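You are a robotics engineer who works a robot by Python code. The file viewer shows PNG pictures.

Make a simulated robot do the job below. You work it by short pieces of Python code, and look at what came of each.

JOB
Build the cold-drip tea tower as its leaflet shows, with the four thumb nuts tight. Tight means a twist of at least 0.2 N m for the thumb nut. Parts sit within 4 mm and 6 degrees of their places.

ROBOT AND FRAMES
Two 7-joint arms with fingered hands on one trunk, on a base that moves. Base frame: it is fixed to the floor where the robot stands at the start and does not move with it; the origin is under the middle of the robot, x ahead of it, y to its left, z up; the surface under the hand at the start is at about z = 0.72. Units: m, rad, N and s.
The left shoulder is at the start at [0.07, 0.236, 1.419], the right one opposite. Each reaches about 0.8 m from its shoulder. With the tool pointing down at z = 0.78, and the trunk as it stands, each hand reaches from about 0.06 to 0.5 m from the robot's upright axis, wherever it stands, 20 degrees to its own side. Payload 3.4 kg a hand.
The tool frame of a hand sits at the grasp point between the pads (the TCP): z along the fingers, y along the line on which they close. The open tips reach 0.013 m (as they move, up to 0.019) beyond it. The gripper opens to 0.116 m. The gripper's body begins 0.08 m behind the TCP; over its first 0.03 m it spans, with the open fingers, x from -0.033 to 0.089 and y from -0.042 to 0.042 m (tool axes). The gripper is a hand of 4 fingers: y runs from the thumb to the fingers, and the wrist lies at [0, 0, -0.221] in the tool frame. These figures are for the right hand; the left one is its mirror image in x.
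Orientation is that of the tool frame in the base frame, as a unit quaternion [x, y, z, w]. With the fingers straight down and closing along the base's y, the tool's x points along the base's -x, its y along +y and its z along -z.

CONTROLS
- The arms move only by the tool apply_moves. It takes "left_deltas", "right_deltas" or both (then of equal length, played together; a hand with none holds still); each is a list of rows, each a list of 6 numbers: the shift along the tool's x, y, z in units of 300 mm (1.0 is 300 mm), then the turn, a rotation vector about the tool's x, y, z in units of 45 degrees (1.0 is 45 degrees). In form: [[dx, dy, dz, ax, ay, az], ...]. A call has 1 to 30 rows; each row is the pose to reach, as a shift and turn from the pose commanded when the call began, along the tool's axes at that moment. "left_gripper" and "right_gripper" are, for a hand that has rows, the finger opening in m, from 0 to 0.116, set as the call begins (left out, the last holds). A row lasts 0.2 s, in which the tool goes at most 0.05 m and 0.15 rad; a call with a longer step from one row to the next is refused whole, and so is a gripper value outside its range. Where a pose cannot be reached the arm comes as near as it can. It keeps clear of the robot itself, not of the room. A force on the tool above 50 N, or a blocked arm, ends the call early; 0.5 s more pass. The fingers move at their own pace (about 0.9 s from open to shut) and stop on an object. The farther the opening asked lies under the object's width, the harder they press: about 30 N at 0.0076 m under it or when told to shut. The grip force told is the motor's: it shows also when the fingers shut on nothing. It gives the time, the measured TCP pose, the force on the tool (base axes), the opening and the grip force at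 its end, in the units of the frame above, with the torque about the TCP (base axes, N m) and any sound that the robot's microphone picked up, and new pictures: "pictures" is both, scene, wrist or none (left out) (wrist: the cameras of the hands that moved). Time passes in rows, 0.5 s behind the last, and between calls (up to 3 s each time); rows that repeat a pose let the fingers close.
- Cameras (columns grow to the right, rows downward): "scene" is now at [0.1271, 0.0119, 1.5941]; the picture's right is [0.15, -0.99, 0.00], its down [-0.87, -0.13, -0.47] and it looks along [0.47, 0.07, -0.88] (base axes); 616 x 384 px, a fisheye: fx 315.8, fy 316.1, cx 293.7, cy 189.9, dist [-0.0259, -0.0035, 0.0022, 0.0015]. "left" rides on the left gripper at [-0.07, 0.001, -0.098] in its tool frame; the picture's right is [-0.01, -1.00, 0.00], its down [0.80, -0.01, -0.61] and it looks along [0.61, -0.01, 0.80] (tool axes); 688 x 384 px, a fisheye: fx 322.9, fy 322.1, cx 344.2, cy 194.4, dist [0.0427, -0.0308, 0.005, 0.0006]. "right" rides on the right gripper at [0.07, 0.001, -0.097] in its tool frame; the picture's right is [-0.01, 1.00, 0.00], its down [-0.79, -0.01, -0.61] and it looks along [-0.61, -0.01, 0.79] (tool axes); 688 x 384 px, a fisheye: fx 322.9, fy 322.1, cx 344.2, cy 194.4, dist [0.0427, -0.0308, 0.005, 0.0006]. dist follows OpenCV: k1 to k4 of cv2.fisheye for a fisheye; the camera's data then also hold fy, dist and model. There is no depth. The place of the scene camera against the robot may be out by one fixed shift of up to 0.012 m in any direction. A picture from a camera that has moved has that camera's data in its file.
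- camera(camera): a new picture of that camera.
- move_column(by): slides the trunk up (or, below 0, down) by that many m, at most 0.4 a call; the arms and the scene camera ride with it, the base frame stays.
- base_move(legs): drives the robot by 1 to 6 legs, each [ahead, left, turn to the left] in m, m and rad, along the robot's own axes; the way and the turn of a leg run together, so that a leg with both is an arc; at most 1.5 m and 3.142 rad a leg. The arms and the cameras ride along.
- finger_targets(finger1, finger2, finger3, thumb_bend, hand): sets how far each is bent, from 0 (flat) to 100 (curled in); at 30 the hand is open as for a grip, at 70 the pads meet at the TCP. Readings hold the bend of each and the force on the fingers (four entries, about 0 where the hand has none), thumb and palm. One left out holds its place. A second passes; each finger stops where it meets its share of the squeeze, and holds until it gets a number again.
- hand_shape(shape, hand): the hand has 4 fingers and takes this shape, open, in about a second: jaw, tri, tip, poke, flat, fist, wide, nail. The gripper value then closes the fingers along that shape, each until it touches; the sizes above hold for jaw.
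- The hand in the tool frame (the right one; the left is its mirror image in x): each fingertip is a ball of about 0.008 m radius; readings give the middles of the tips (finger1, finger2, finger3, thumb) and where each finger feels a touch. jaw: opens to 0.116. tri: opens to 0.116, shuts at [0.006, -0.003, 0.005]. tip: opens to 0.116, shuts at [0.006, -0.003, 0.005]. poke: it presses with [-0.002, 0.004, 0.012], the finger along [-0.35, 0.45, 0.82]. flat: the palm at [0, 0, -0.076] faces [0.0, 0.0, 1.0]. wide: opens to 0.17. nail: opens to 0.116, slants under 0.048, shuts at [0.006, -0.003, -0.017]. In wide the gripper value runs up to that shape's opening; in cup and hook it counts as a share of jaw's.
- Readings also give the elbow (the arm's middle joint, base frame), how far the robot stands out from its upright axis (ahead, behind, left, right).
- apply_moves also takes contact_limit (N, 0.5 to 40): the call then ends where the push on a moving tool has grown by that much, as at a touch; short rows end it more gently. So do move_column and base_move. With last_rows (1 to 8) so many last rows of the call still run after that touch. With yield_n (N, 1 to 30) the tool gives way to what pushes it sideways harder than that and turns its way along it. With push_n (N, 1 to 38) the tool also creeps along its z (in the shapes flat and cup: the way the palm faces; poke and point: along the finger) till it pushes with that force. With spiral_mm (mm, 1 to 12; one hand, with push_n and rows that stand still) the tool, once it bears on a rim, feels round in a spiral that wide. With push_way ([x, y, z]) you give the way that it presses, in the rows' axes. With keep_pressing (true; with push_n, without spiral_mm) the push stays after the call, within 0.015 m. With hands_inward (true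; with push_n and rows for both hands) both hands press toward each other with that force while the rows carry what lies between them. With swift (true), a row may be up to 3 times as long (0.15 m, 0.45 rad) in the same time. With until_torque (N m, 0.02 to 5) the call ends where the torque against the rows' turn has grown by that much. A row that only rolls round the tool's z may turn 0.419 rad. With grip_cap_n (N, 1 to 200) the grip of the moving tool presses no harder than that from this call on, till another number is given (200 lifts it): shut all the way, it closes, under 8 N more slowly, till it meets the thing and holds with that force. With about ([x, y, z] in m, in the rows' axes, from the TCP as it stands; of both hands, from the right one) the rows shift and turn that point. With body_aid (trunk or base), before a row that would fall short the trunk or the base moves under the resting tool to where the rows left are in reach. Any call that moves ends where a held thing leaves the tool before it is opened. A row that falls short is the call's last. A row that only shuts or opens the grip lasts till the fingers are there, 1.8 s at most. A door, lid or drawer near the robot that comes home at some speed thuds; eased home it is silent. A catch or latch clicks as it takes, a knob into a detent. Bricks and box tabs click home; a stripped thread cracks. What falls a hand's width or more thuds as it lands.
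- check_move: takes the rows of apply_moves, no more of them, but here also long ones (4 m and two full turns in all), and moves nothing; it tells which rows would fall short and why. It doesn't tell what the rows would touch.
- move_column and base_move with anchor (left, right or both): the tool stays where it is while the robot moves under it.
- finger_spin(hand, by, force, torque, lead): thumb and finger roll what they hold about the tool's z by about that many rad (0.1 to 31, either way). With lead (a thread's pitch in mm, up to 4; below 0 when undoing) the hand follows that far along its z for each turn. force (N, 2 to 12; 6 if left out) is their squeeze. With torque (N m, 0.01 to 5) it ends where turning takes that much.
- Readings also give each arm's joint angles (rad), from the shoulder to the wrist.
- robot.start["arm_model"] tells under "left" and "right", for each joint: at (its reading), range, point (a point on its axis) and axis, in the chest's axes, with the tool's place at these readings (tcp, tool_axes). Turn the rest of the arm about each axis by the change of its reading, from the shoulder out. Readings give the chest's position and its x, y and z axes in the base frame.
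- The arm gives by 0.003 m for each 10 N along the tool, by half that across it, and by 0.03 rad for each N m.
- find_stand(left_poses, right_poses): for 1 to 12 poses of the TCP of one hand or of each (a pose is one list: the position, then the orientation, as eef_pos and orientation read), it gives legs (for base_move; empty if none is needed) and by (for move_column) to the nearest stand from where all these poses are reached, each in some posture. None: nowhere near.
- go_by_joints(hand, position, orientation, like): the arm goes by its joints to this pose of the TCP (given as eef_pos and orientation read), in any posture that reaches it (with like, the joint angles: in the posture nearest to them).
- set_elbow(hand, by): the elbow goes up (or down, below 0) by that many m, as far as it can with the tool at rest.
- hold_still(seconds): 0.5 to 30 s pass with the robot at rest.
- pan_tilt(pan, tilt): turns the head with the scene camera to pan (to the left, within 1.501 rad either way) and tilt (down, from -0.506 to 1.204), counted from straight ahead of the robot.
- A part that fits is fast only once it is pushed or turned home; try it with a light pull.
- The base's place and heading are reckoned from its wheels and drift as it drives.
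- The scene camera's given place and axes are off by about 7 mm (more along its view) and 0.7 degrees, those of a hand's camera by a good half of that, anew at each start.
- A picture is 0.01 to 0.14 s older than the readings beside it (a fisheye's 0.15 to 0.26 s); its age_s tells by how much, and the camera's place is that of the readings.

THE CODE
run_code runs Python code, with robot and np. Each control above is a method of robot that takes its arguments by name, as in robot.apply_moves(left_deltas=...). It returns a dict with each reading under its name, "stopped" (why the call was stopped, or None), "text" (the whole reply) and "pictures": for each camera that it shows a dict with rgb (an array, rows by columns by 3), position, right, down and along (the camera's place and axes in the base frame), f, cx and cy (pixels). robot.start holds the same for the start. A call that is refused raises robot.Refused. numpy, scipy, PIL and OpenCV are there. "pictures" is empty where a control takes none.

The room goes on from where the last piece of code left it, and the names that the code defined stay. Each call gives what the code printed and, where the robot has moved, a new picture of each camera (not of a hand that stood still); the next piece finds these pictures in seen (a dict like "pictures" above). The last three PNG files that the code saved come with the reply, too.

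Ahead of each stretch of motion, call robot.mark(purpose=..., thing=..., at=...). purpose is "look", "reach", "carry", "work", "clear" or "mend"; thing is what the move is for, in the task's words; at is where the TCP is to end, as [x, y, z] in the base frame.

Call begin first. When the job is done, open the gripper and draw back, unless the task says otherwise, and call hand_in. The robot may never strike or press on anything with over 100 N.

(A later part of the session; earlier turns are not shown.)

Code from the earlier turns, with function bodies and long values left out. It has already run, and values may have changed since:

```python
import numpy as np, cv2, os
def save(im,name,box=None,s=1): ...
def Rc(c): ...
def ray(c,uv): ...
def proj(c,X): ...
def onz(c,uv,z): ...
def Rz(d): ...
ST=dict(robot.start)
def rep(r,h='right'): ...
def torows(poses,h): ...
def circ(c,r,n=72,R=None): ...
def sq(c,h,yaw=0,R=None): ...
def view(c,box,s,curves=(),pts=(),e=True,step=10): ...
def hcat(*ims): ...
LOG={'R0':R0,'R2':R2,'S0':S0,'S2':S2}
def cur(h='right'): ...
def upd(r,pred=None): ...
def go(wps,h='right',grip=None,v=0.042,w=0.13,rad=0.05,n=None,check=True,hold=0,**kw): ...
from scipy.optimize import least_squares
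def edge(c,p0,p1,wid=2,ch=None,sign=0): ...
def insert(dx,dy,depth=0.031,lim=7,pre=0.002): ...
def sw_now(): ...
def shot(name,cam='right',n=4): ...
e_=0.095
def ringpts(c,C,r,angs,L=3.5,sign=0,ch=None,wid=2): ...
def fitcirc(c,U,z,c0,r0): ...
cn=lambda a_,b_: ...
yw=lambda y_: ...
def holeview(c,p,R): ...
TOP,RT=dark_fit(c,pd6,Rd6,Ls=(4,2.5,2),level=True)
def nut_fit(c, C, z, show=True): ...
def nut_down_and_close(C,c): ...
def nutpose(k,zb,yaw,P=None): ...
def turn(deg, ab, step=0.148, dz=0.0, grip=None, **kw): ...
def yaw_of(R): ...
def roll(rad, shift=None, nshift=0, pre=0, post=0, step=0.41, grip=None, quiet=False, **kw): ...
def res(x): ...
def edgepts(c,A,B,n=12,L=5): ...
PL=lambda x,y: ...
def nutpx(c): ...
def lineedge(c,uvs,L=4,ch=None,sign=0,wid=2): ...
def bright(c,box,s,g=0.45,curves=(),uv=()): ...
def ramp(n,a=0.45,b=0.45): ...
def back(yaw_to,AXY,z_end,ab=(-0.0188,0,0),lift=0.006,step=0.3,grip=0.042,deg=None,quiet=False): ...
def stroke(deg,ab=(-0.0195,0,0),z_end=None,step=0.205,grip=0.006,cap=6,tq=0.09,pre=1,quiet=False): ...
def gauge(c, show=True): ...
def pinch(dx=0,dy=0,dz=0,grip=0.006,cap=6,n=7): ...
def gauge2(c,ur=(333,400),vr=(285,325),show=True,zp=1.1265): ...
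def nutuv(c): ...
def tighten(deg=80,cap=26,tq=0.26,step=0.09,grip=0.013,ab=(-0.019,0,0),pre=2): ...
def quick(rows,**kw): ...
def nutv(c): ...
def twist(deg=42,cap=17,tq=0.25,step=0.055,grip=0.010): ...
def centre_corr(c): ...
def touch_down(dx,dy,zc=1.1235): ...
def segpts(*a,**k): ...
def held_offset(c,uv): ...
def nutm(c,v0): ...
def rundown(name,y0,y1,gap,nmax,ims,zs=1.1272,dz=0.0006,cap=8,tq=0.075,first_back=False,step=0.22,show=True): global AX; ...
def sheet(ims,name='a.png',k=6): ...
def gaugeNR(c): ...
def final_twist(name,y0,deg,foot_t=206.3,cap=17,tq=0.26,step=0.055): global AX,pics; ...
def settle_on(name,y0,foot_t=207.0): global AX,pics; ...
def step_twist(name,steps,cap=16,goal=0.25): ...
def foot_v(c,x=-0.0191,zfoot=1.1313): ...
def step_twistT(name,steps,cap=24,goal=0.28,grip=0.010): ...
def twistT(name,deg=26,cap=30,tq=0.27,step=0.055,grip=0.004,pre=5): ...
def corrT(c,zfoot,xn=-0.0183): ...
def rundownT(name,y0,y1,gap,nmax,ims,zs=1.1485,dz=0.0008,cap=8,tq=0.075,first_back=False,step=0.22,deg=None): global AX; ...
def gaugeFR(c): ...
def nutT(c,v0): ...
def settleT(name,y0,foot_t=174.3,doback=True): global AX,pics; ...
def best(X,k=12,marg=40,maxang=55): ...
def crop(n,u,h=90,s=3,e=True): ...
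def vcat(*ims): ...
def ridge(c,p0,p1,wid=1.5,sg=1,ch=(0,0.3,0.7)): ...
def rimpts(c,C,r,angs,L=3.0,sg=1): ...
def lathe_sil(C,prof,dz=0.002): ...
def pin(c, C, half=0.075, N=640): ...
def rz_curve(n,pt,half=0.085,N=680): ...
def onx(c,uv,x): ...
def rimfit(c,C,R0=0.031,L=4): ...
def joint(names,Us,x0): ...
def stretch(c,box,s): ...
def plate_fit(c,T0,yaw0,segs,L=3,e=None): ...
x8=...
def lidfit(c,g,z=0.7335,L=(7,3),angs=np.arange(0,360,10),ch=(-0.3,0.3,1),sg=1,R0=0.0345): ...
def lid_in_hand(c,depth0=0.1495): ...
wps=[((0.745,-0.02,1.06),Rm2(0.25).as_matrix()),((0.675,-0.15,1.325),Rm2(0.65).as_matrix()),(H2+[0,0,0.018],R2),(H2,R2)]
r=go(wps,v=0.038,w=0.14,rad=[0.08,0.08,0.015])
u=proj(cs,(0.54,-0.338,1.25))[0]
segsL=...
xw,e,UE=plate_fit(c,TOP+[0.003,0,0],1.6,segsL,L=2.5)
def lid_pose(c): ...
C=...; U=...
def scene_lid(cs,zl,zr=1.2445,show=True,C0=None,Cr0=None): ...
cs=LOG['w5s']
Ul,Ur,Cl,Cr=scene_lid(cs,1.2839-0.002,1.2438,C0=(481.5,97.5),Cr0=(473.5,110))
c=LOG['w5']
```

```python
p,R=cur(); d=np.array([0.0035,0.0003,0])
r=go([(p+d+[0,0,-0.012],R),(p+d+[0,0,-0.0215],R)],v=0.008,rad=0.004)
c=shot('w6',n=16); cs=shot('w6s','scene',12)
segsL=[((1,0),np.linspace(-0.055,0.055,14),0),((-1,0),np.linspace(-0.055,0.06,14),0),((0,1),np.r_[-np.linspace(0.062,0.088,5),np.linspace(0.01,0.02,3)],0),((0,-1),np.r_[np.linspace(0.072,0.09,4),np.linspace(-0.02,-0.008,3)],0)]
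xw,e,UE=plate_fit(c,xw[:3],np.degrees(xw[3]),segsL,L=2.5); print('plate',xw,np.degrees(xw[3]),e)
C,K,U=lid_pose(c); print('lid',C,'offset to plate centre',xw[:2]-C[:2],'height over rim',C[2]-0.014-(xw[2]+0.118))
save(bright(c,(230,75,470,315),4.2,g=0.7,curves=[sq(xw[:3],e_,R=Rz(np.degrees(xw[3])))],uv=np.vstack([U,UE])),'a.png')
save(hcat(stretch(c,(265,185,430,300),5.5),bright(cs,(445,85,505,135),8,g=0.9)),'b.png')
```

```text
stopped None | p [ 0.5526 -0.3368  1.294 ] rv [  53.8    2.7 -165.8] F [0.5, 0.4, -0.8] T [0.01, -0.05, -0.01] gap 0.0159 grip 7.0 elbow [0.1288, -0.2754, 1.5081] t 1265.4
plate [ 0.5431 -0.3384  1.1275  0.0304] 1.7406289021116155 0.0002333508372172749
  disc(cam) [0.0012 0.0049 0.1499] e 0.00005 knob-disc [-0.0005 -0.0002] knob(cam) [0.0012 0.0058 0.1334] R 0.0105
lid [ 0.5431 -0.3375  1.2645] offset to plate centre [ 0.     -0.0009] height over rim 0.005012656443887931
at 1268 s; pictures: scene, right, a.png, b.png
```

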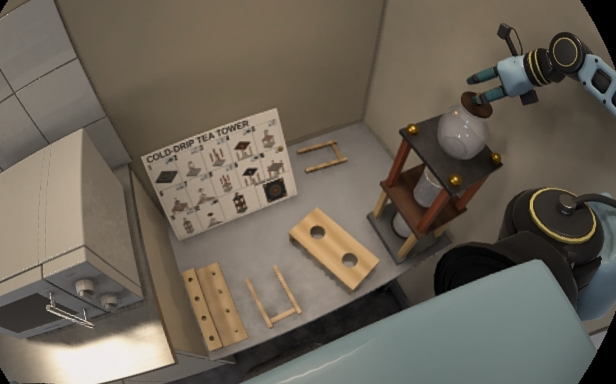

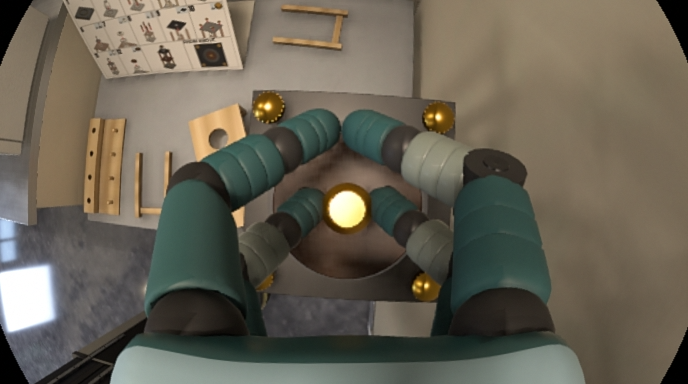

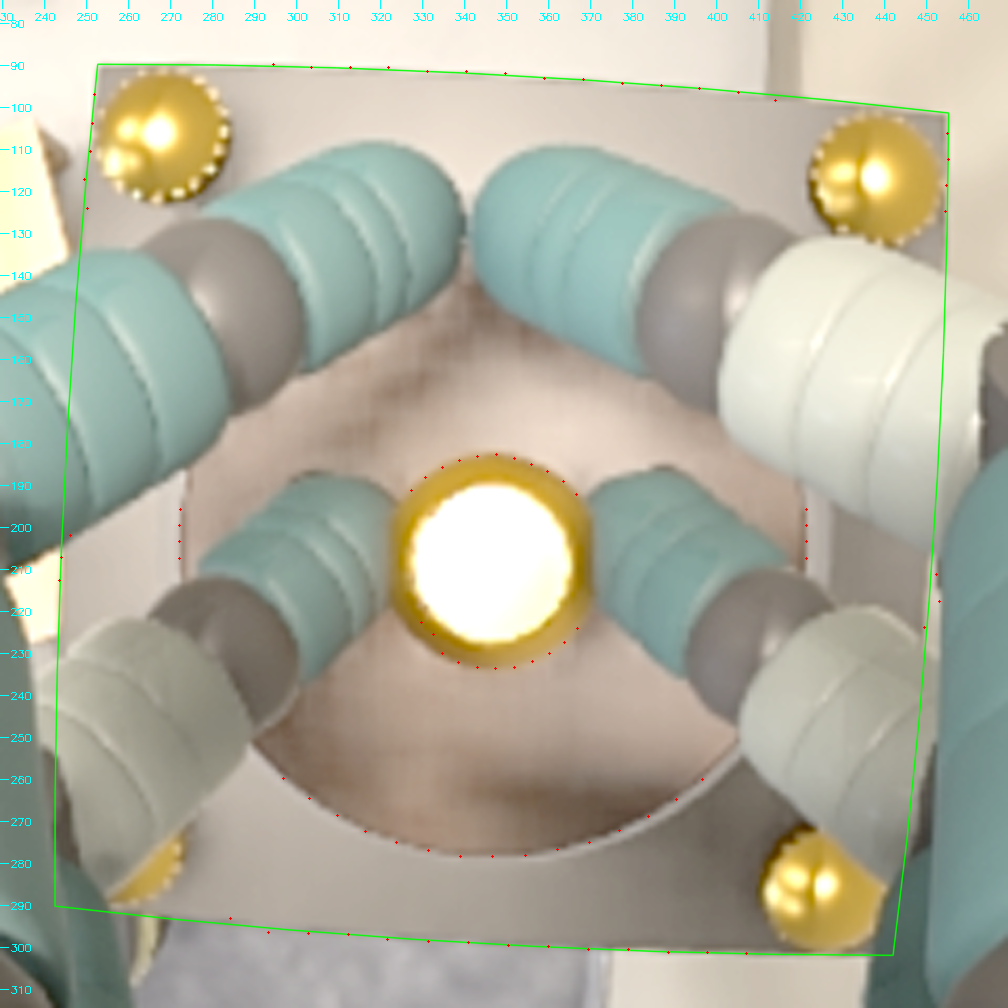

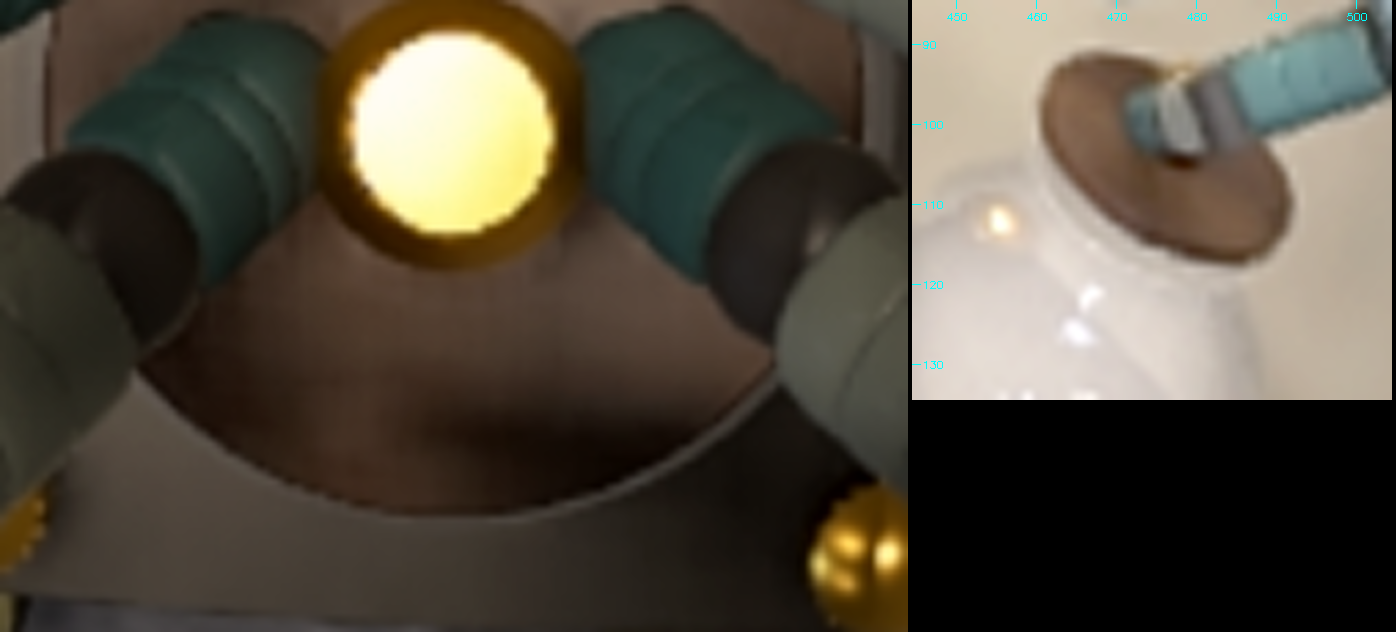

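```python
c=LOG['w6']; zb=xw[2]+0.060
Ub=[edge(c,(423.5,v),(432,v),1.5,None,-1) for v in (200,204,208)]+[edge(c,(262,v),(270.5,v),1.5,None,1) for v in (198,202,206)]
for a in (5,15,25,35,45):
    t=np.radians(a); d=np.array([np.sin(t),np.cos(t)]); o=np.array([346.8,204.5]); Ub.append(edge(c,o+d*74.5,o+d*83,2,None,-1))
Ub=np.array(Ub); print(Ub.round(1))
sb,eb=fitcirc(c,Ub,zb,xw[:2],0.056); print(sb,eb,'belly - lid',sb[:2]-C[:2])
save(bright(c,(255,185,440,295),7,g=0.6,uv=Ub),'a.png')
```

```text
[[427.2 200. ]
 [427.  204. ]
 [427.  208. ]
 [269.7 198. ]
 [269.4 202. ]
 [269.4 206. ]
 [353.4 280.1]
 [366.6 278.3]
 [379.1 273.7]
 [390.9 267.5]
 [401.5 259.2]]
[ 0.5413 -0.3404  0.0561] 9.934018743497364e-05 belly - lid [-0.0018 -0.0029]
at 1268 s; pictures: a.png
```

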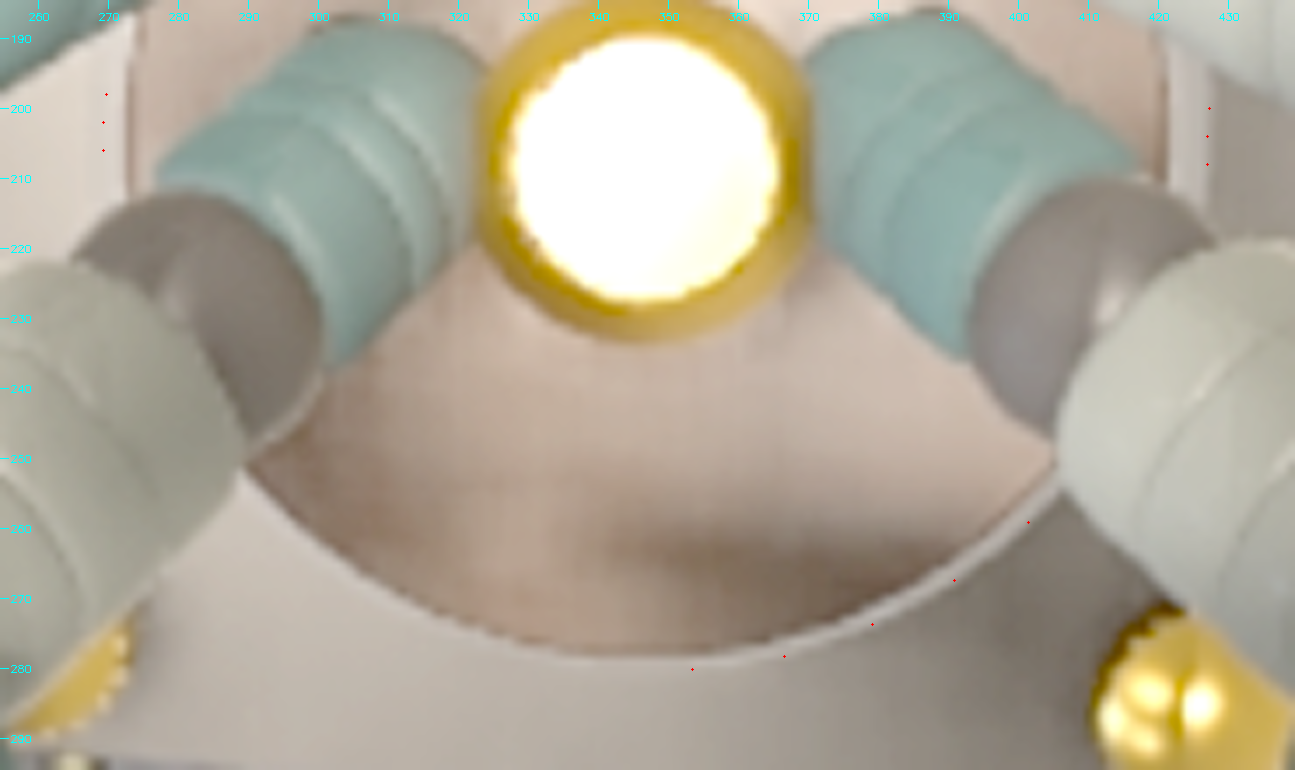

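```python
cs6=LOG['w6s']; cs5=LOG['w5s']; print(cs5['position'],cs6['position'])
# register the two scene pictures on the tower top
def shift(a,b,box):
    A=a['rgb'][box[1]:box[3],box[0]:box[2]].astype(np.float32).mean(2); B=b['rgb'][box[1]:box[3],box[0]:box[2]].astype(np.float32).mean(2)
    W=np.eye(2,3,dtype=np.float32); cv2.findTransformECC(A,B,W,cv2.MOTION_TRANSLATION,(3,200,1e-6),None,1); return W[:,2]
sh=shift(cs5,cs6,(400,122,505,195)); print('shift',sh,'predicted',proj(cs6,TOP)-proj(cs5,TOP))
c6=dict(cs5); c6['rgb']=cv2.warpAffine(cs6['rgb'],np.float32([[1,0,-sh[0]],[0,1,-sh[1]]]),(616,384),flags=cv2.INTER_CUBIC)
d=np.array([0.54,-0.338])-cs5['position'][:2]; az=np.degrees(np.arctan2(d[1],d[0])); lat=np.array([-np.sin(np.radians(az)),np.cos(np.radians(az))]); fw=d/np.linalg.norm(d)
al=np.r_[az+np.arange(50,131,10),az-np.arange(50,131,10)]; zl=1.2819-0.0215; Cl6=np.r_[Cl[:2]+[0.0035,0],zl]
for LL in (3,2):
    Ul6=ringpts(c6,Cl6,0.0353,al,LL,sign=1,wid=1); s=least_squares(lambda p:np.linalg.norm(onz(c6,Ul6,zl)[:,:2]-p[:2],axis=1)-p[2],[*Cl6[:2],0.0353],loss='soft_l1',f_scale=0.0005).x; Cl6=np.r_[s[:2],zl]
print('lid6',Cl6,s[2],'rim-lid lateral %.4f along %.4f'%((Cr-Cl6)[:2]@lat,(Cr-Cl6)[:2]@fw))
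# belly centre in the scene picture, laterally
Cb=np.r_[Cr[:2],1.2438-0.063]; ub=proj(cs5,Cb)[0]
for nm,cc in (('5',cs5),('6',c6)):
    out=[]
    for sgn in (1,-1):
        for dz in (-0.008,0,0.008):
            X0=Cb+np.r_[sgn*lat*0.050,dz]; X1=Cb+np.r_[sgn*lat*0.062,dz]; u=edge(cc,proj(cc,X0)[0],proj(cc,X1)[0],1.5,(0,0,1),-1)
            v=ray(cc,[u])[0]; t=((Cb-cc['position'])[:2]@fw)/(v[:2]@fw); out.append(((cc['position']+t*v)-Cb)[:2]@lat)
    print(nm,np.round(out,4))
# seated bulb against the plate in b8
c8=LOG['b8']; x8,e,UE8=plate_fit(c8,x8[:3],1.6,[((1,0),np.linspace(-0.055,0.05,12),0),((-1,0),np.linspace(-0.05,0.055,12),0),((0,-1),np.r_[np.linspace(-0.058,-0.05,3),np.linspace(0.05,0.058,3)],0)],L=2); print('plate b8',x8,e)
Ue=ringpts(c8,x8[:3],0.0335,np.r_[np.arange(0,181,12),np.arange(215,326,12)],3,sign=1); print('foot',fitcirc(c8,Ue,x8[2],x8[:2],0.0335))
for sg,R0,nm in ((-1,0.033,'outer'),(1,0.0308,'inner')):
    Uo=ringpts(c8,(0.5395,-0.3374,1.2455),R0,np.arange(0,360,8),2.2,sign=sg)
    for zz in (1.2435,1.2465): print(nm,zz,fitcirc(c8,Uo,zz,x8[:2],R0))
save(hcat(bright(c6,(430,80,510,165),9,g=0.9,uv=Ul6,curves=[circ(Cl6,0.0353),circ(Cr,0.0318)]),bright(c8,(250,0,440,195),3.4,g=0.9,uv=np.vstack([Ue,UE8]))),'a.png')
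```

```text
[0.2934 0.1543 1.6035] [0.2934 0.1543 1.6035]
shift [0.0054 0.0096] predicted [[ 0.001  -0.0039]]
lid6 [ 0.5382 -0.3322  1.2604] 0.03602053255976082 rim-lid lateral 0.0003 along 0.0012
5 [ 0.0556  0.0555  0.0529 -0.0577 -0.0568 -0.0554]
6 [ 0.0556  0.0555  0.0529 -0.0577 -0.0568 -0.0554]
plate b8 [ 0.541  -0.3388  1.1274  0.0371] 0.00012023882263018093
foot (array([ 0.5408, -0.3383,  0.034 ]), np.float64(7.919808011464316e-05))
outer 1.2435 (array([ 0.5402, -0.3379,  0.0333]), np.float64(0.00024197862335856302))
outer 1.2465 (array([ 0.5404, -0.3364,  0.0326]), np.float64(0.00023888688692547816))
inner 1.2435 (array([ 0.5403, -0.3379,  0.0311]), np.float64(0.00019231913630578593))
inner 1.2465 (array([ 0.5404, -0.3364,  0.0304]), np.float64(0.00018927329945573126))
at 1268 s; pictures: a.png
```

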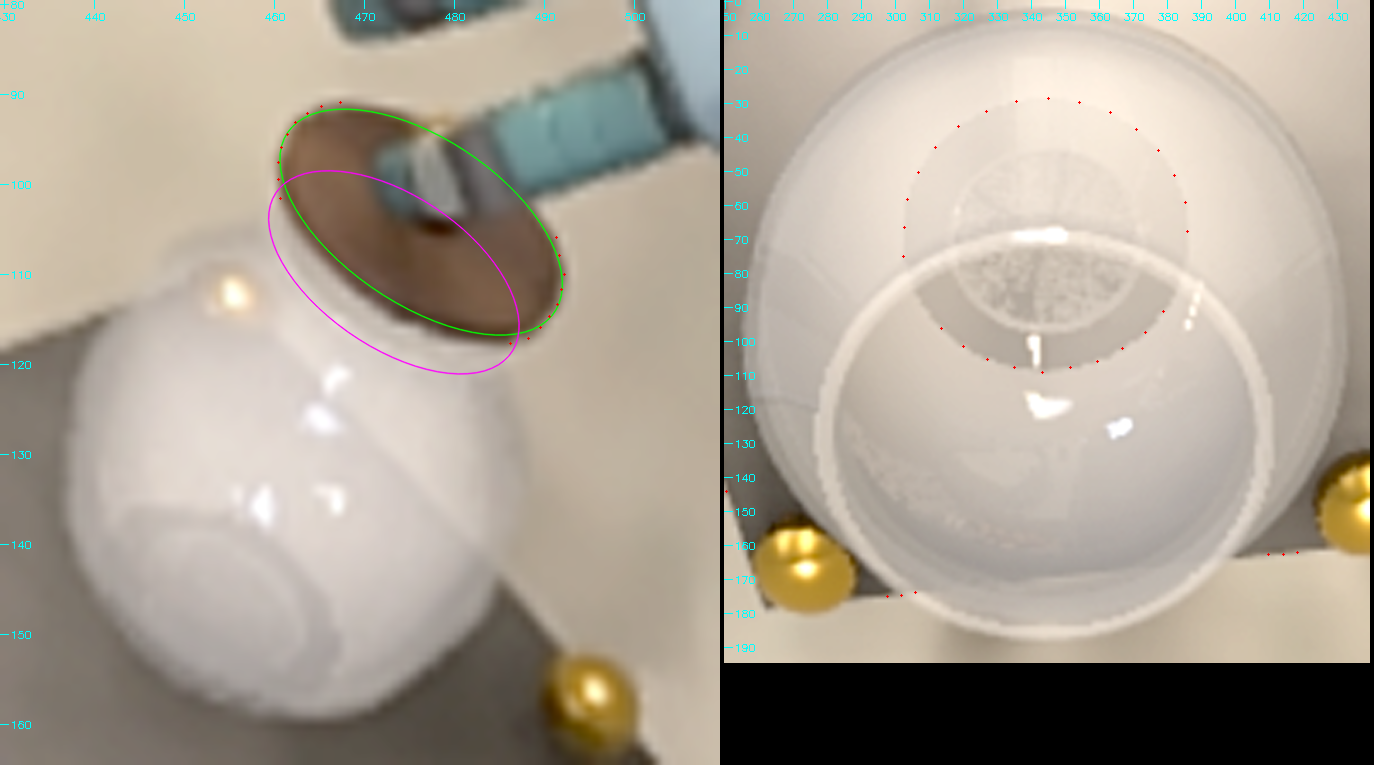

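```python
z0=cur()[0][2]
r=insert(-0.0005,-0.0012,depth=0.019,lim=3); print('sank',z0-cur()[0][2],ST['right_finger forces'],r.get('right_touch'),r.get('sound'))
c=shot('w7',n=12); cs=shot('w7s','scene',12)
xw7,e,UE=plate_fit(c,xw[:3],np.degrees(xw[3]),segsL,L=2.5); print('plate',xw7,np.degrees(xw7[3]),e)
C,K,U=lid_pose(c); print('lid',C,'offset to plate centre',xw7[:2]-C[:2],'disc top over plate',C[2]-xw7[2])
save(hcat(bright(cs,(430,80,510,165),8,g=0.9),bright(c,(240,90,455,305),3.2,g=0.7,uv=U)),'a.png')
```

```text
stopped stopped in row 7 (right hand): the force on the tool changed by as much as was asked; the commanded pose now lies on the row's line, as far along as the tool got | p [ 0.553  -0.3389  1.2832] rv [  53.8    3.  -165.9] F [0.4, 1.1, -0.7] T [0.04, 0.02, -0.02] gap 0.0158 grip 6.1 elbow [0.1285, -0.2761, 1.5071] t 1271.7
sank 0.010813297097234775 [0.1, 5.8, 6.4, 0.0, 0.0, 0.1] [None, [-0.018, 0.0095, 0.0045], [-0.018, -0.0107, 0.0043], None] None
plate [ 0.5438 -0.3385  1.1273  0.0295] 1.688991301185134 0.00022902423690562834
  disc(cam) [0.0011 0.0049 0.1475] e 0.00007 knob-disc [-0.0003  0.0002] knob(cam) [0.0007 0.0055 0.1311] R 0.0105
lid [ 0.5435 -0.3394  1.256 ] offset to plate centre [0.0003 0.0009] disc top over plate 0.12869723746135864
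at 1274 s; pictures: scene, right, a.png
```

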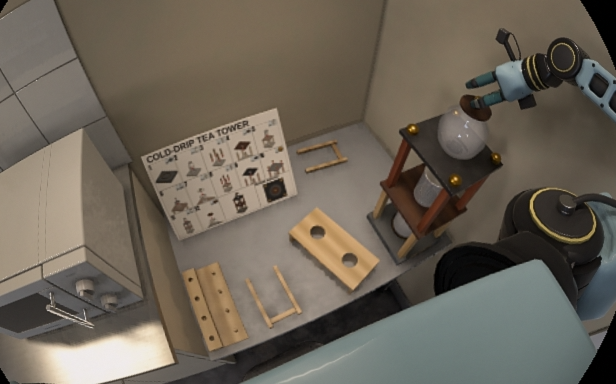

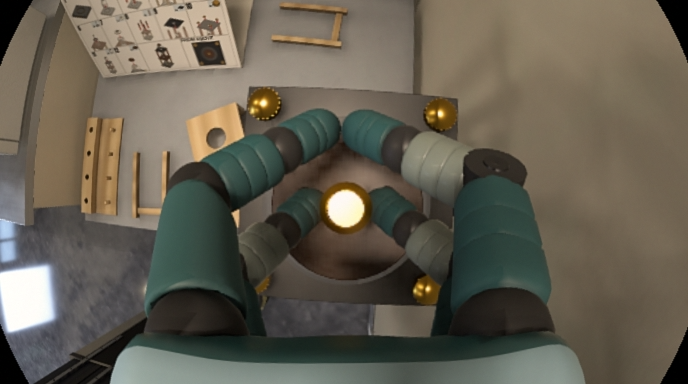

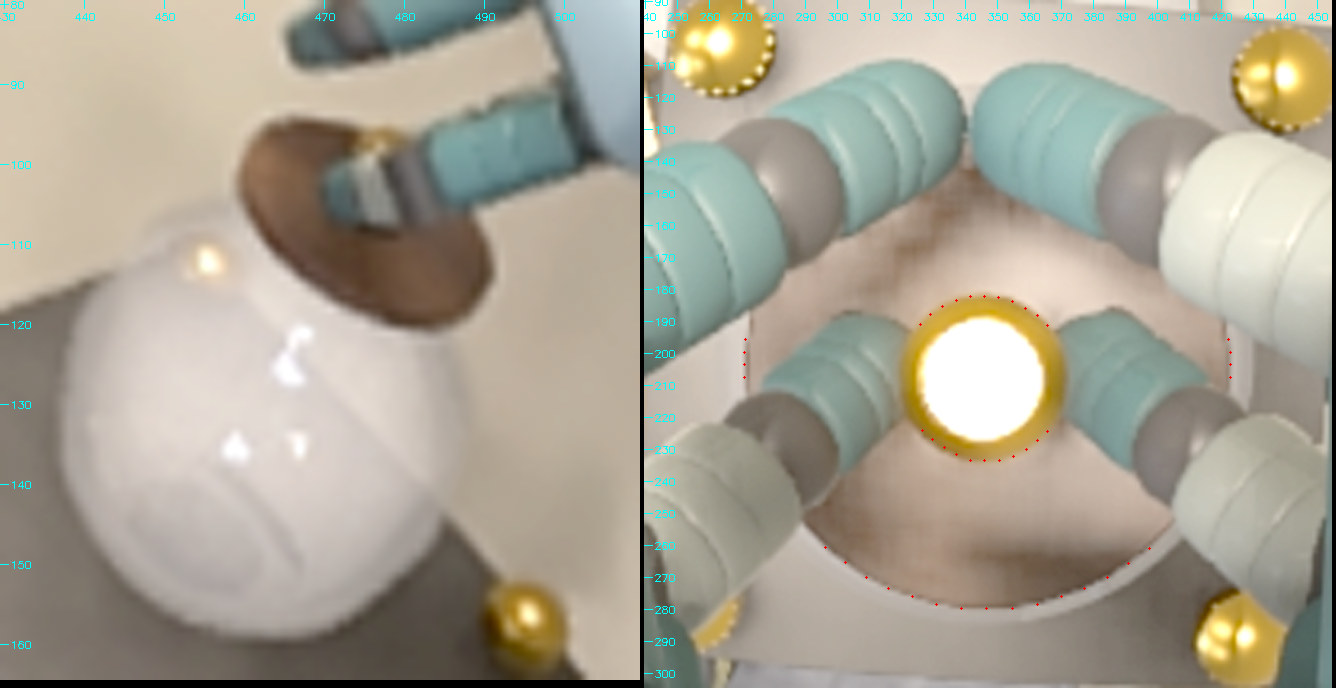

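```python
c=shot('w7b',n=40); cs=shot('w7bs','scene',30)
def st2(c,box,s,lo=None,hi=None):
    im=c['rgb'][box[1]:box[3],box[0]:box[2]].astype(float)
    a,b=np.percentile(im,(3,97)); lo=a if lo is None else lo; hi=b if hi is None else hi
    c2=dict(c); c2['rgb']=np.clip((c['rgb'].astype(float)-lo)/(hi-lo)*255,0,255).astype(np.uint8)
    return view(c2,box,s,e=False,step=5)
save(vcat(hcat(st2(c,(322,100,362,150),9),st2(c,(250,180,290,230),9),st2(c,(405,180,445,230),9)),st2(c,(280,245,420,300),9)),'a.png')
save(hcat(st2(cs,(430,85,505,165),9),st2(LOG['w6s'],(430,85,505,165),9)),'b.png')
print('nadir',proj(c,c['position']-[0,0,1]),'plate centre px',proj(c,xw7[:3]),'lid px',proj(c,C))
```

```text
nadir [[348.8003 187.5695]] plate centre px [[346.6136 196.5084]] lid px [[346.6793 205.0444]]
at 1281 s; pictures: a.png, b.png
```

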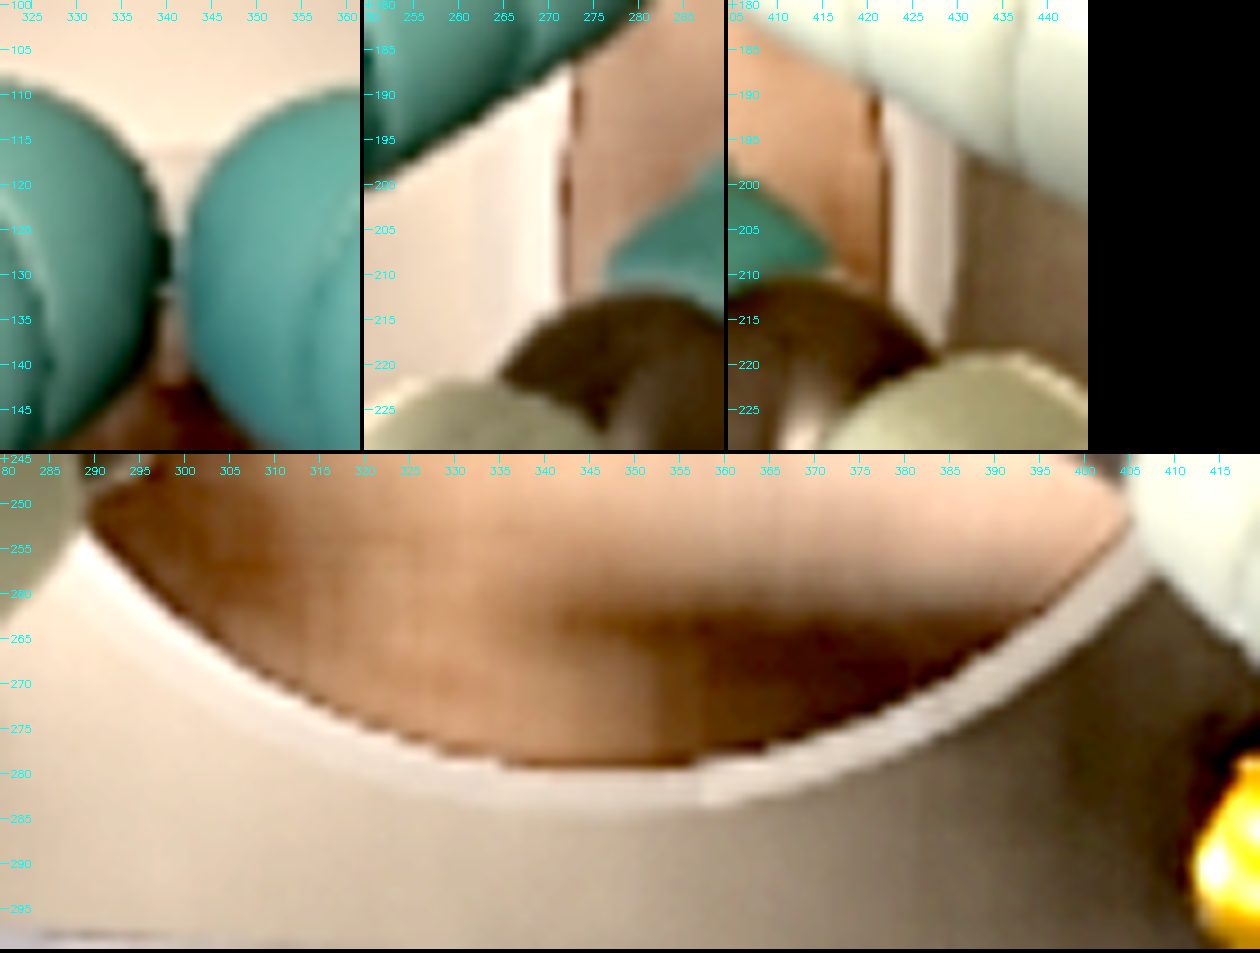

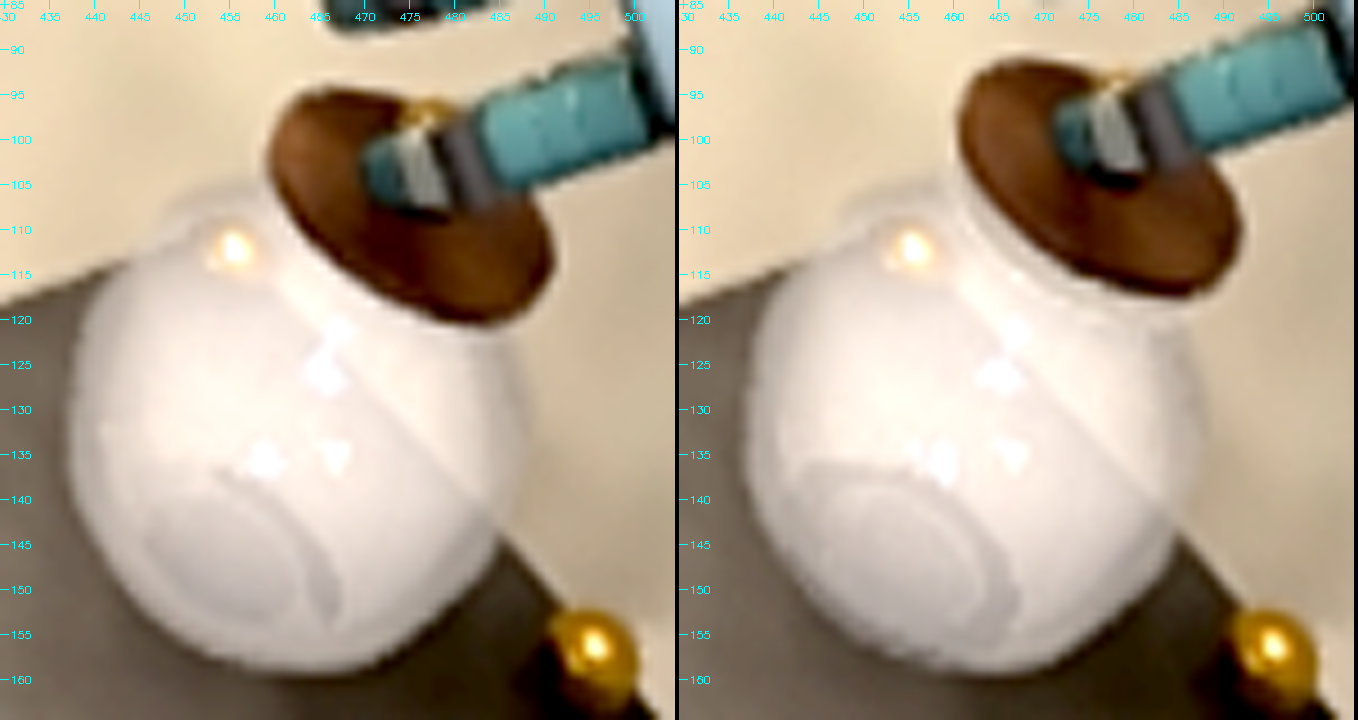

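```python
out=[]
for n,c_ in LOG.items():
    for Lp,cond in (((0.749,0.0,0.728),not(n[0] in 'RSL' and n[1:].rstrip('b').isdigit() and int(n[1:].rstrip('b'))<48)),((0.93,-0.39,0.728),(n[0] in 'R' and n[1:].rstrip('b').isdigit() and int(n[1:].rstrip('b'))<44))):
        if not cond or n[0] in 'w': continue
        d=np.array(Lp)-c_['position']; D=np.linalg.norm(d); el=np.degrees(np.arcsin(-d[2]/D)); u=proj(c_,Lp)[0]
        if d@np.array(c_['along'])/D>0.3 and 20<u[0]<668 and 10<u[1]<335 and el<42 and D<0.45: out.append((round(el),round(D,2),n,u.round(0).tolist(),Lp[0]))
out.sort(); print(out[:30])
ims=[]
for el,D,n,u,lx in out[:12]:
    Lp=(0.749,0.0,0.728) if lx<0.8 else (0.93,-0.39,0.728)
    im,P,_=pin(LOG[n],Lp,0.055,340); im=(255*np.clip(im/140.,0,1)**0.5).astype(np.uint8); cv2.putText(im,'%s %d'%(n,el),(5,15),0,0.5,(0,255,255),1); ims.append(im)
save(vcat(*[hcat(*ims[i:i+4]) for i in range(0,len(ims),4)]),'a.png')
```

```text
[(22, np.float64(0.29), 'R117', [549.0, 322.0], 0.749), (22, np.float64(0.29), 'R118', [549.0, 322.0], 0.749), (22, np.float64(0.3), 'R121', [555.0, 316.0], 0.749), (22, np.float64(0.3), 'R122', [555.0, 318.0], 0.749), (23, np.float64(0.29), 'R120', [548.0, 318.0], 0.749), (24, np.float64(0.3), 'R119', [543.0, 309.0], 0.749), (24, np.float64(0.3), 'R123', [549.0, 305.0], 0.749), (28, np.float64(0.36), 'R48', [466.0, 314.0], 0.749), (29, np.float64(0.21), 'n3c', [432.0, 321.0], 0.749), (29, np.float64(0.21), 'n3d', [434.0, 318.0], 0.749), (30, np.float64(0.29), 'R129', [409.0, 315.0], 0.749), (30, np.float64(0.32), 'R116', [515.0, 281.0], 0.749), (31, np.float64(0.21), 'n3b', [433.0, 304.0], 0.749), (33, np.float64(0.19), 'n4c', [464.0, 286.0], 0.749), (34, np.float64(0.19), 'n4b', [465.0, 277.0], 0.749), (34, np.float64(0.26), 'n2a', [415.0,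 293.0], 0.749), (34, np.float64(0.33), 'R124', [525.0, 253.0], 0.749), (40, np.float64(0.36), 'R115', [492.0, 230.0], 0.749), (42, np.float64(0.35), 'R42', [602.0, 22.0], 0.93)]
at 1281 s; pictures: a.png
```

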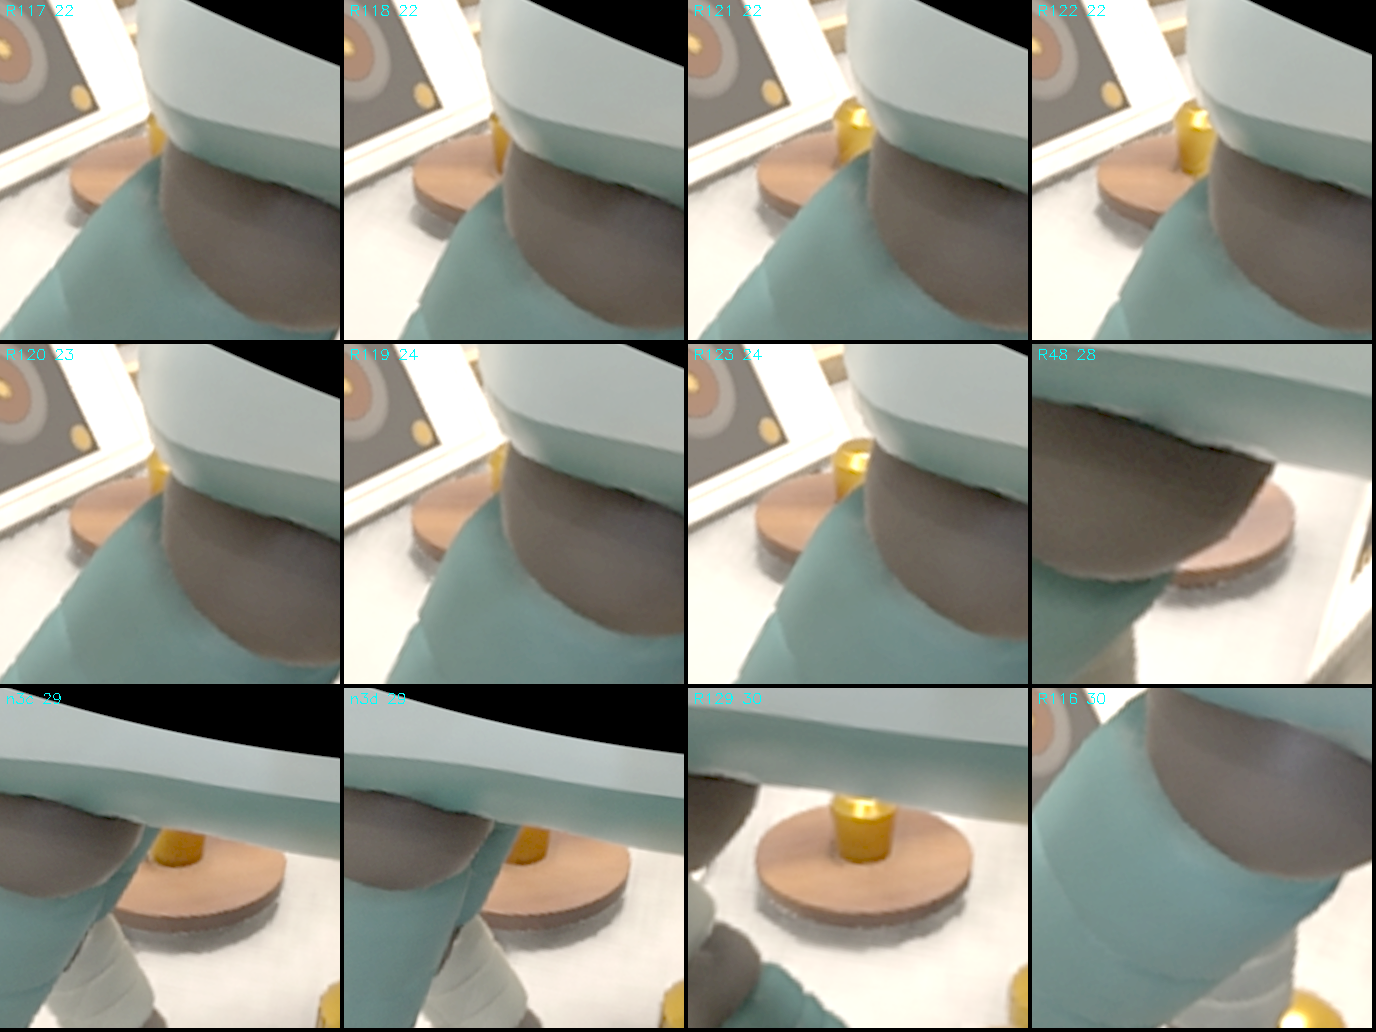

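```python
ims=[]
for n in ('n3c','n3b','R129','R122'):
    im,P,(d,rt,up,D)=pin(LOG[n],(0.749,0.0,0.728),0.045,660); im=(255*np.clip(im/90.,0,1)**0.55).astype(np.uint8); cv2.putText(im,n,(5,15),0,0.5,(0,255,255),1); ims.append(im[180:600]); print(n,np.degrees(np.arcsin(-d[2])),D)
save(vcat(hcat(*ims[:2]),hcat(*ims[2:])),'a.png')
```

```text
n3c 28.684185864887215 0.2131332681680643
n3b 31.368301840728442 0.21439384319518137
R129 30.384680913036572 0.2949764227866356
R122 22.148948937201222 0.29839607906271154
at 1281 s; pictures: a.png
```

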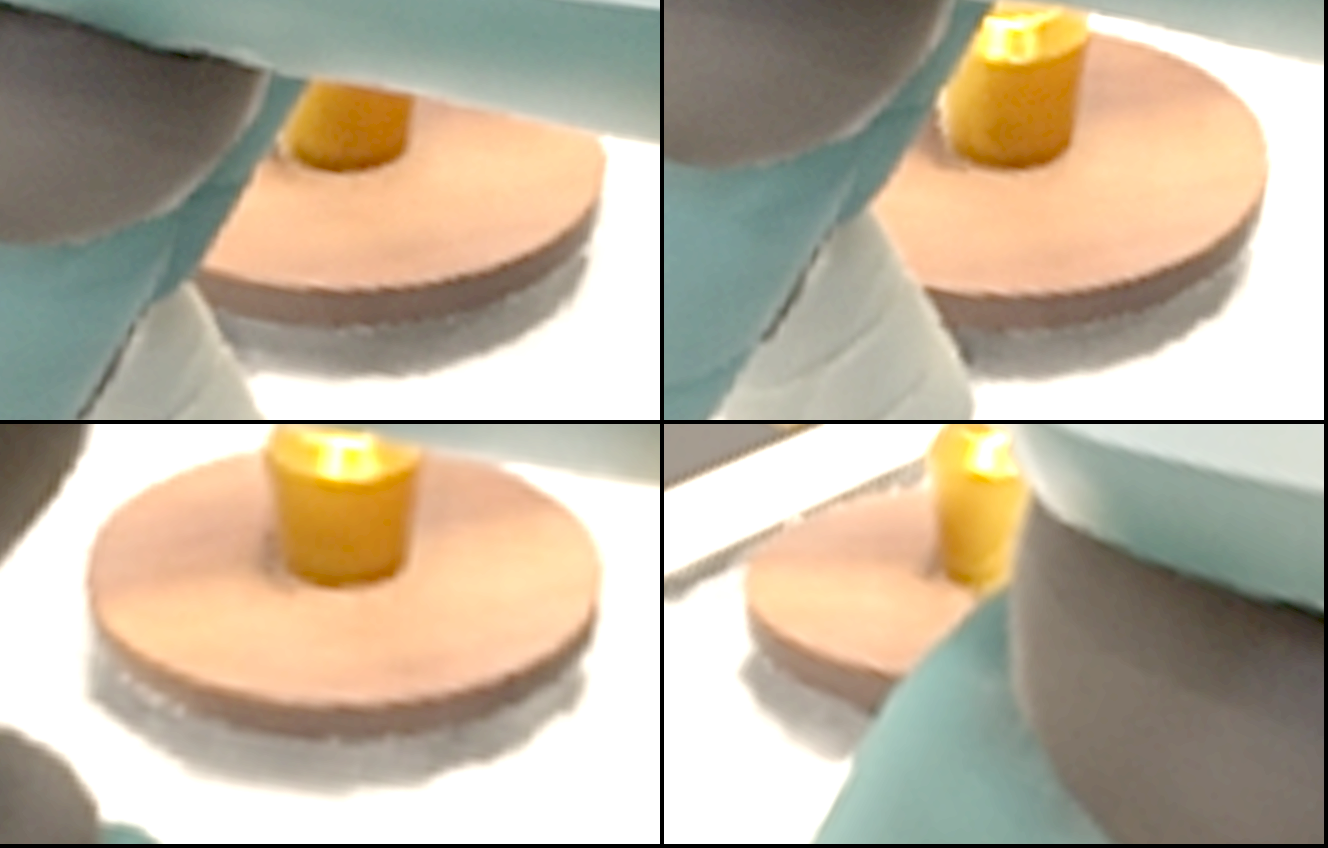

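```python
robot.mark(purpose="mend",thing="wooden lid",at=[0.5527,-0.3376,1.276])
p,R=cur()
poses=[(p+[0,0.0003,0.0015],R),(p+[-0.0003,0.0013,0.0018],R)]
r=upd(robot.apply_moves(right_deltas=torows(poses,'right')),poses[-1]); rep(r)
def belly_px(c,cu=346,cv=200,r0=83.5):
    o=np.array([cu,cv]); Ub=[]
    for a in (88,91,94,97): t=np.radians(a-8); d=np.array([np.sin(t),np.cos(t)]); Ub.append(edge(c,o+d*(r0-3),o+d*(r0+4),1.2,(0,0,1),-1))
    for a in (80,83,86,89): t=np.radians(-a); d=np.array([np.sin(t),np.cos(t)]); Ub.append(edge(c,o+d*(r0-3),o+d*(r0+4),1.5,(-0.8,0,1),-1))
    for a in range(-30,46,7): t=np.radians(a); d=np.array([np.sin(t),np.cos(t)]); Ub.append(edge(c,o+d*(r0-2),o+d*(r0+4),2,(-0.3,0,1),-1))
    Ub.append(edge(c,(340,cv-r0+2.5),(340,cv-r0-3),1.5,None,1))
    Ub=np.array(Ub); s=least_squares(lambda q:np.linalg.norm(Ub-q[:2],axis=1)-q[2],[cu,cv,r0],loss='soft_l1',f_scale=0.3); return s.x,s.fun.round(1)
def lid_state(name,n=10):
    c=shot(name,n=n); x_,e,UE=plate_fit(c,xw7[:3],np.degrees(xw7[3]),segsL,L=2.5); C,K,U=lid_pose(c)
    b,res=belly_px(c); Bc=onz(c,[b[:2]],x_[2]+0.081)[0]
    print('plate-lid',((x_[:2]-C[:2])*1000).round(1),'belly-lid',((Bc-C)[:2]*1000).round(1),'top over plate %.4f'%(C[2]-x_[2]),'belly px',b.round(1),'lid px',proj(c,C).round(1),'plate px',proj(c,x_[:3]).round(1),res)
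    return c
print(belly_px(LOG['w7b']))
c=lid_state('w8'); cs=shot('w8s','scene',8)
save(hcat(st2(cs,(430,85,505,165),8),bright(c,(240,90,455,305),3.0,g=0.7)),'a.png')
```

```text
stopped None | p [ 0.5527 -0.3377  1.285 ] rv [  53.8    2.9 -165.9] F [0.5, -0.5, -0.9] T [0.01, -0.03, 0.03] gap 0.0158 grip 7.0 elbow [0.1306, -0.2756, 1.5053] t 1281.4
(array([345.5697, 200.0812,  84.4433]), array([ 0. ,  0.2, -0. , -0.3,  0.8,  0.2, -0.4, -0.1, -0. , -0.1,  0.3,  0. , -0.1, -0.4, -0.1, -0. ,  0.1,  0.1,  0.1, -0. ]))
  disc(cam) [0.0017 0.0055 0.148 ] e 0.00006 knob-disc [0.0004 0.0009] knob(cam) [0.0006 0.0054 0.1315] R 0.0105
plate-lid [0.8 0.3] belly-lid [1.  0.7] top over plate 0.1299 belly px [346.9 200.1  83.8] lid px [[347.8 206.4]] plate px [[347.8 196.6]] [ 0.1 -0.3  0.3  0.2 -0.1  0.7  0.8 -0.2 -0.1  0.1  0.1 -0.2 -0.2 -0.1  0.  -0.1  0.   0.   0.1 -0.6]
at 1285 s; pictures: scene, a.png
```

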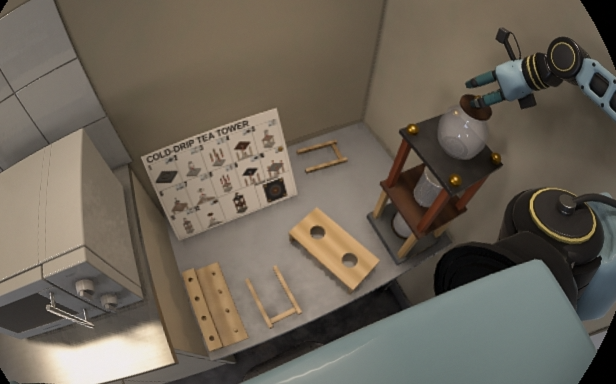

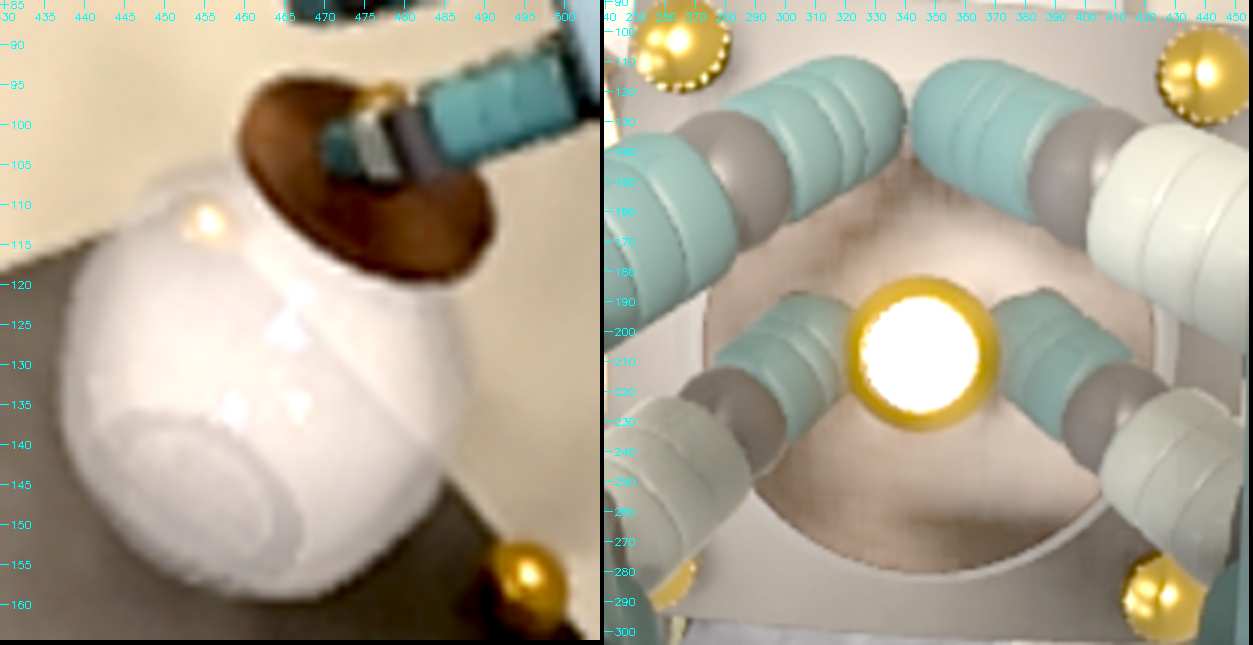

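```python
def lid_px(c):
    o=np.array([347,205.5]); U=[]
    for a in list(range(-42,43,6))+[86,89,92,95,-86,-89,-92,-95]:
        t=np.radians(a); d=np.array([np.sin(t),np.cos(t)]); U.append(edge(c,o+d*71.5,o+d*78.5,1,(0,0.3,0.7),1))
    U=np.array(U); s=least_squares(lambda q:np.linalg.norm(U-q[:2],axis=1)-q[2],[*o,75],loss='soft_l1',f_scale=0.3); return s.x
def knob_px(c):
    o=np.array([346,208]); U=[]
    for a in list(range(-50,51,10))+list(range(130,231,10)):
        t=np.radians(a); d=np.array([np.sin(t),np.cos(t)]); U.append(edge(c,o+d*23,o+d*29,1,(-0.5,-0.3,1),1))
    U=np.array(U); s=least_squares(lambda q:np.linalg.norm(U-q[:2],axis=1)-q[2],[*o,25.5],loss='soft_l1',f_scale=0.3); return s.x
nad=[]
for n in ('w3','w4','w5','w6','w7','w7b','w8'):
    c=LOG[n]; nd=proj(c,c['position']-[0,0,1])[0]; print(n,'lid',lid_px(c).round(2),'knob',knob_px(c).round(2),'nadir',nd.round(1))
    if n not in('w3','w4','w7b'): nad.append(nd)
print(np.mean(nad,0))
a=LOG['w7b']['rgb'].astype(float); b=LOG['w8']['rgb'].astype(float)
df=np.clip(128+4*(b.mean(2)-a.mean(2)),0,255).astype(np.uint8)
save(cv2.resize(np.dstack([df]*3)[90:310,240:460],None,fx=4,fy=4,interpolation=cv2.INTER_CUBIC),'a.png')
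```

```text
w3 lid [346.81 205.42  74.7 ] knob [346.55 208.32  25.45] nadir [344.6 186. ]
w4 lid [346.79 204.94  74.58] knob [346.62 208.27  25.42] nadir [344.4 186.8]
w5 lid [347.09 203.91  74.91] knob [346.76 208.23  25.6 ] nadir [347.2 186. ]
w6 lid [346.93 203.93  74.76] knob [346.78 208.2   25.58] nadir [346.4 186.2]
w7 lid [346.85 203.85  76.04] knob [345.61 207.75  25.99] nadir [346.7 186.6]
w7b lid [346.91 203.86  76.04] knob [345.57 207.76  25.96] nadir [346.7 186.6]
w8 lid [347.91 205.24  75.73] knob [345.55 207.58  25.96] nadir [346.2 186.4]
[346.6442 186.3275]
at 1285 s; pictures: a.png
```

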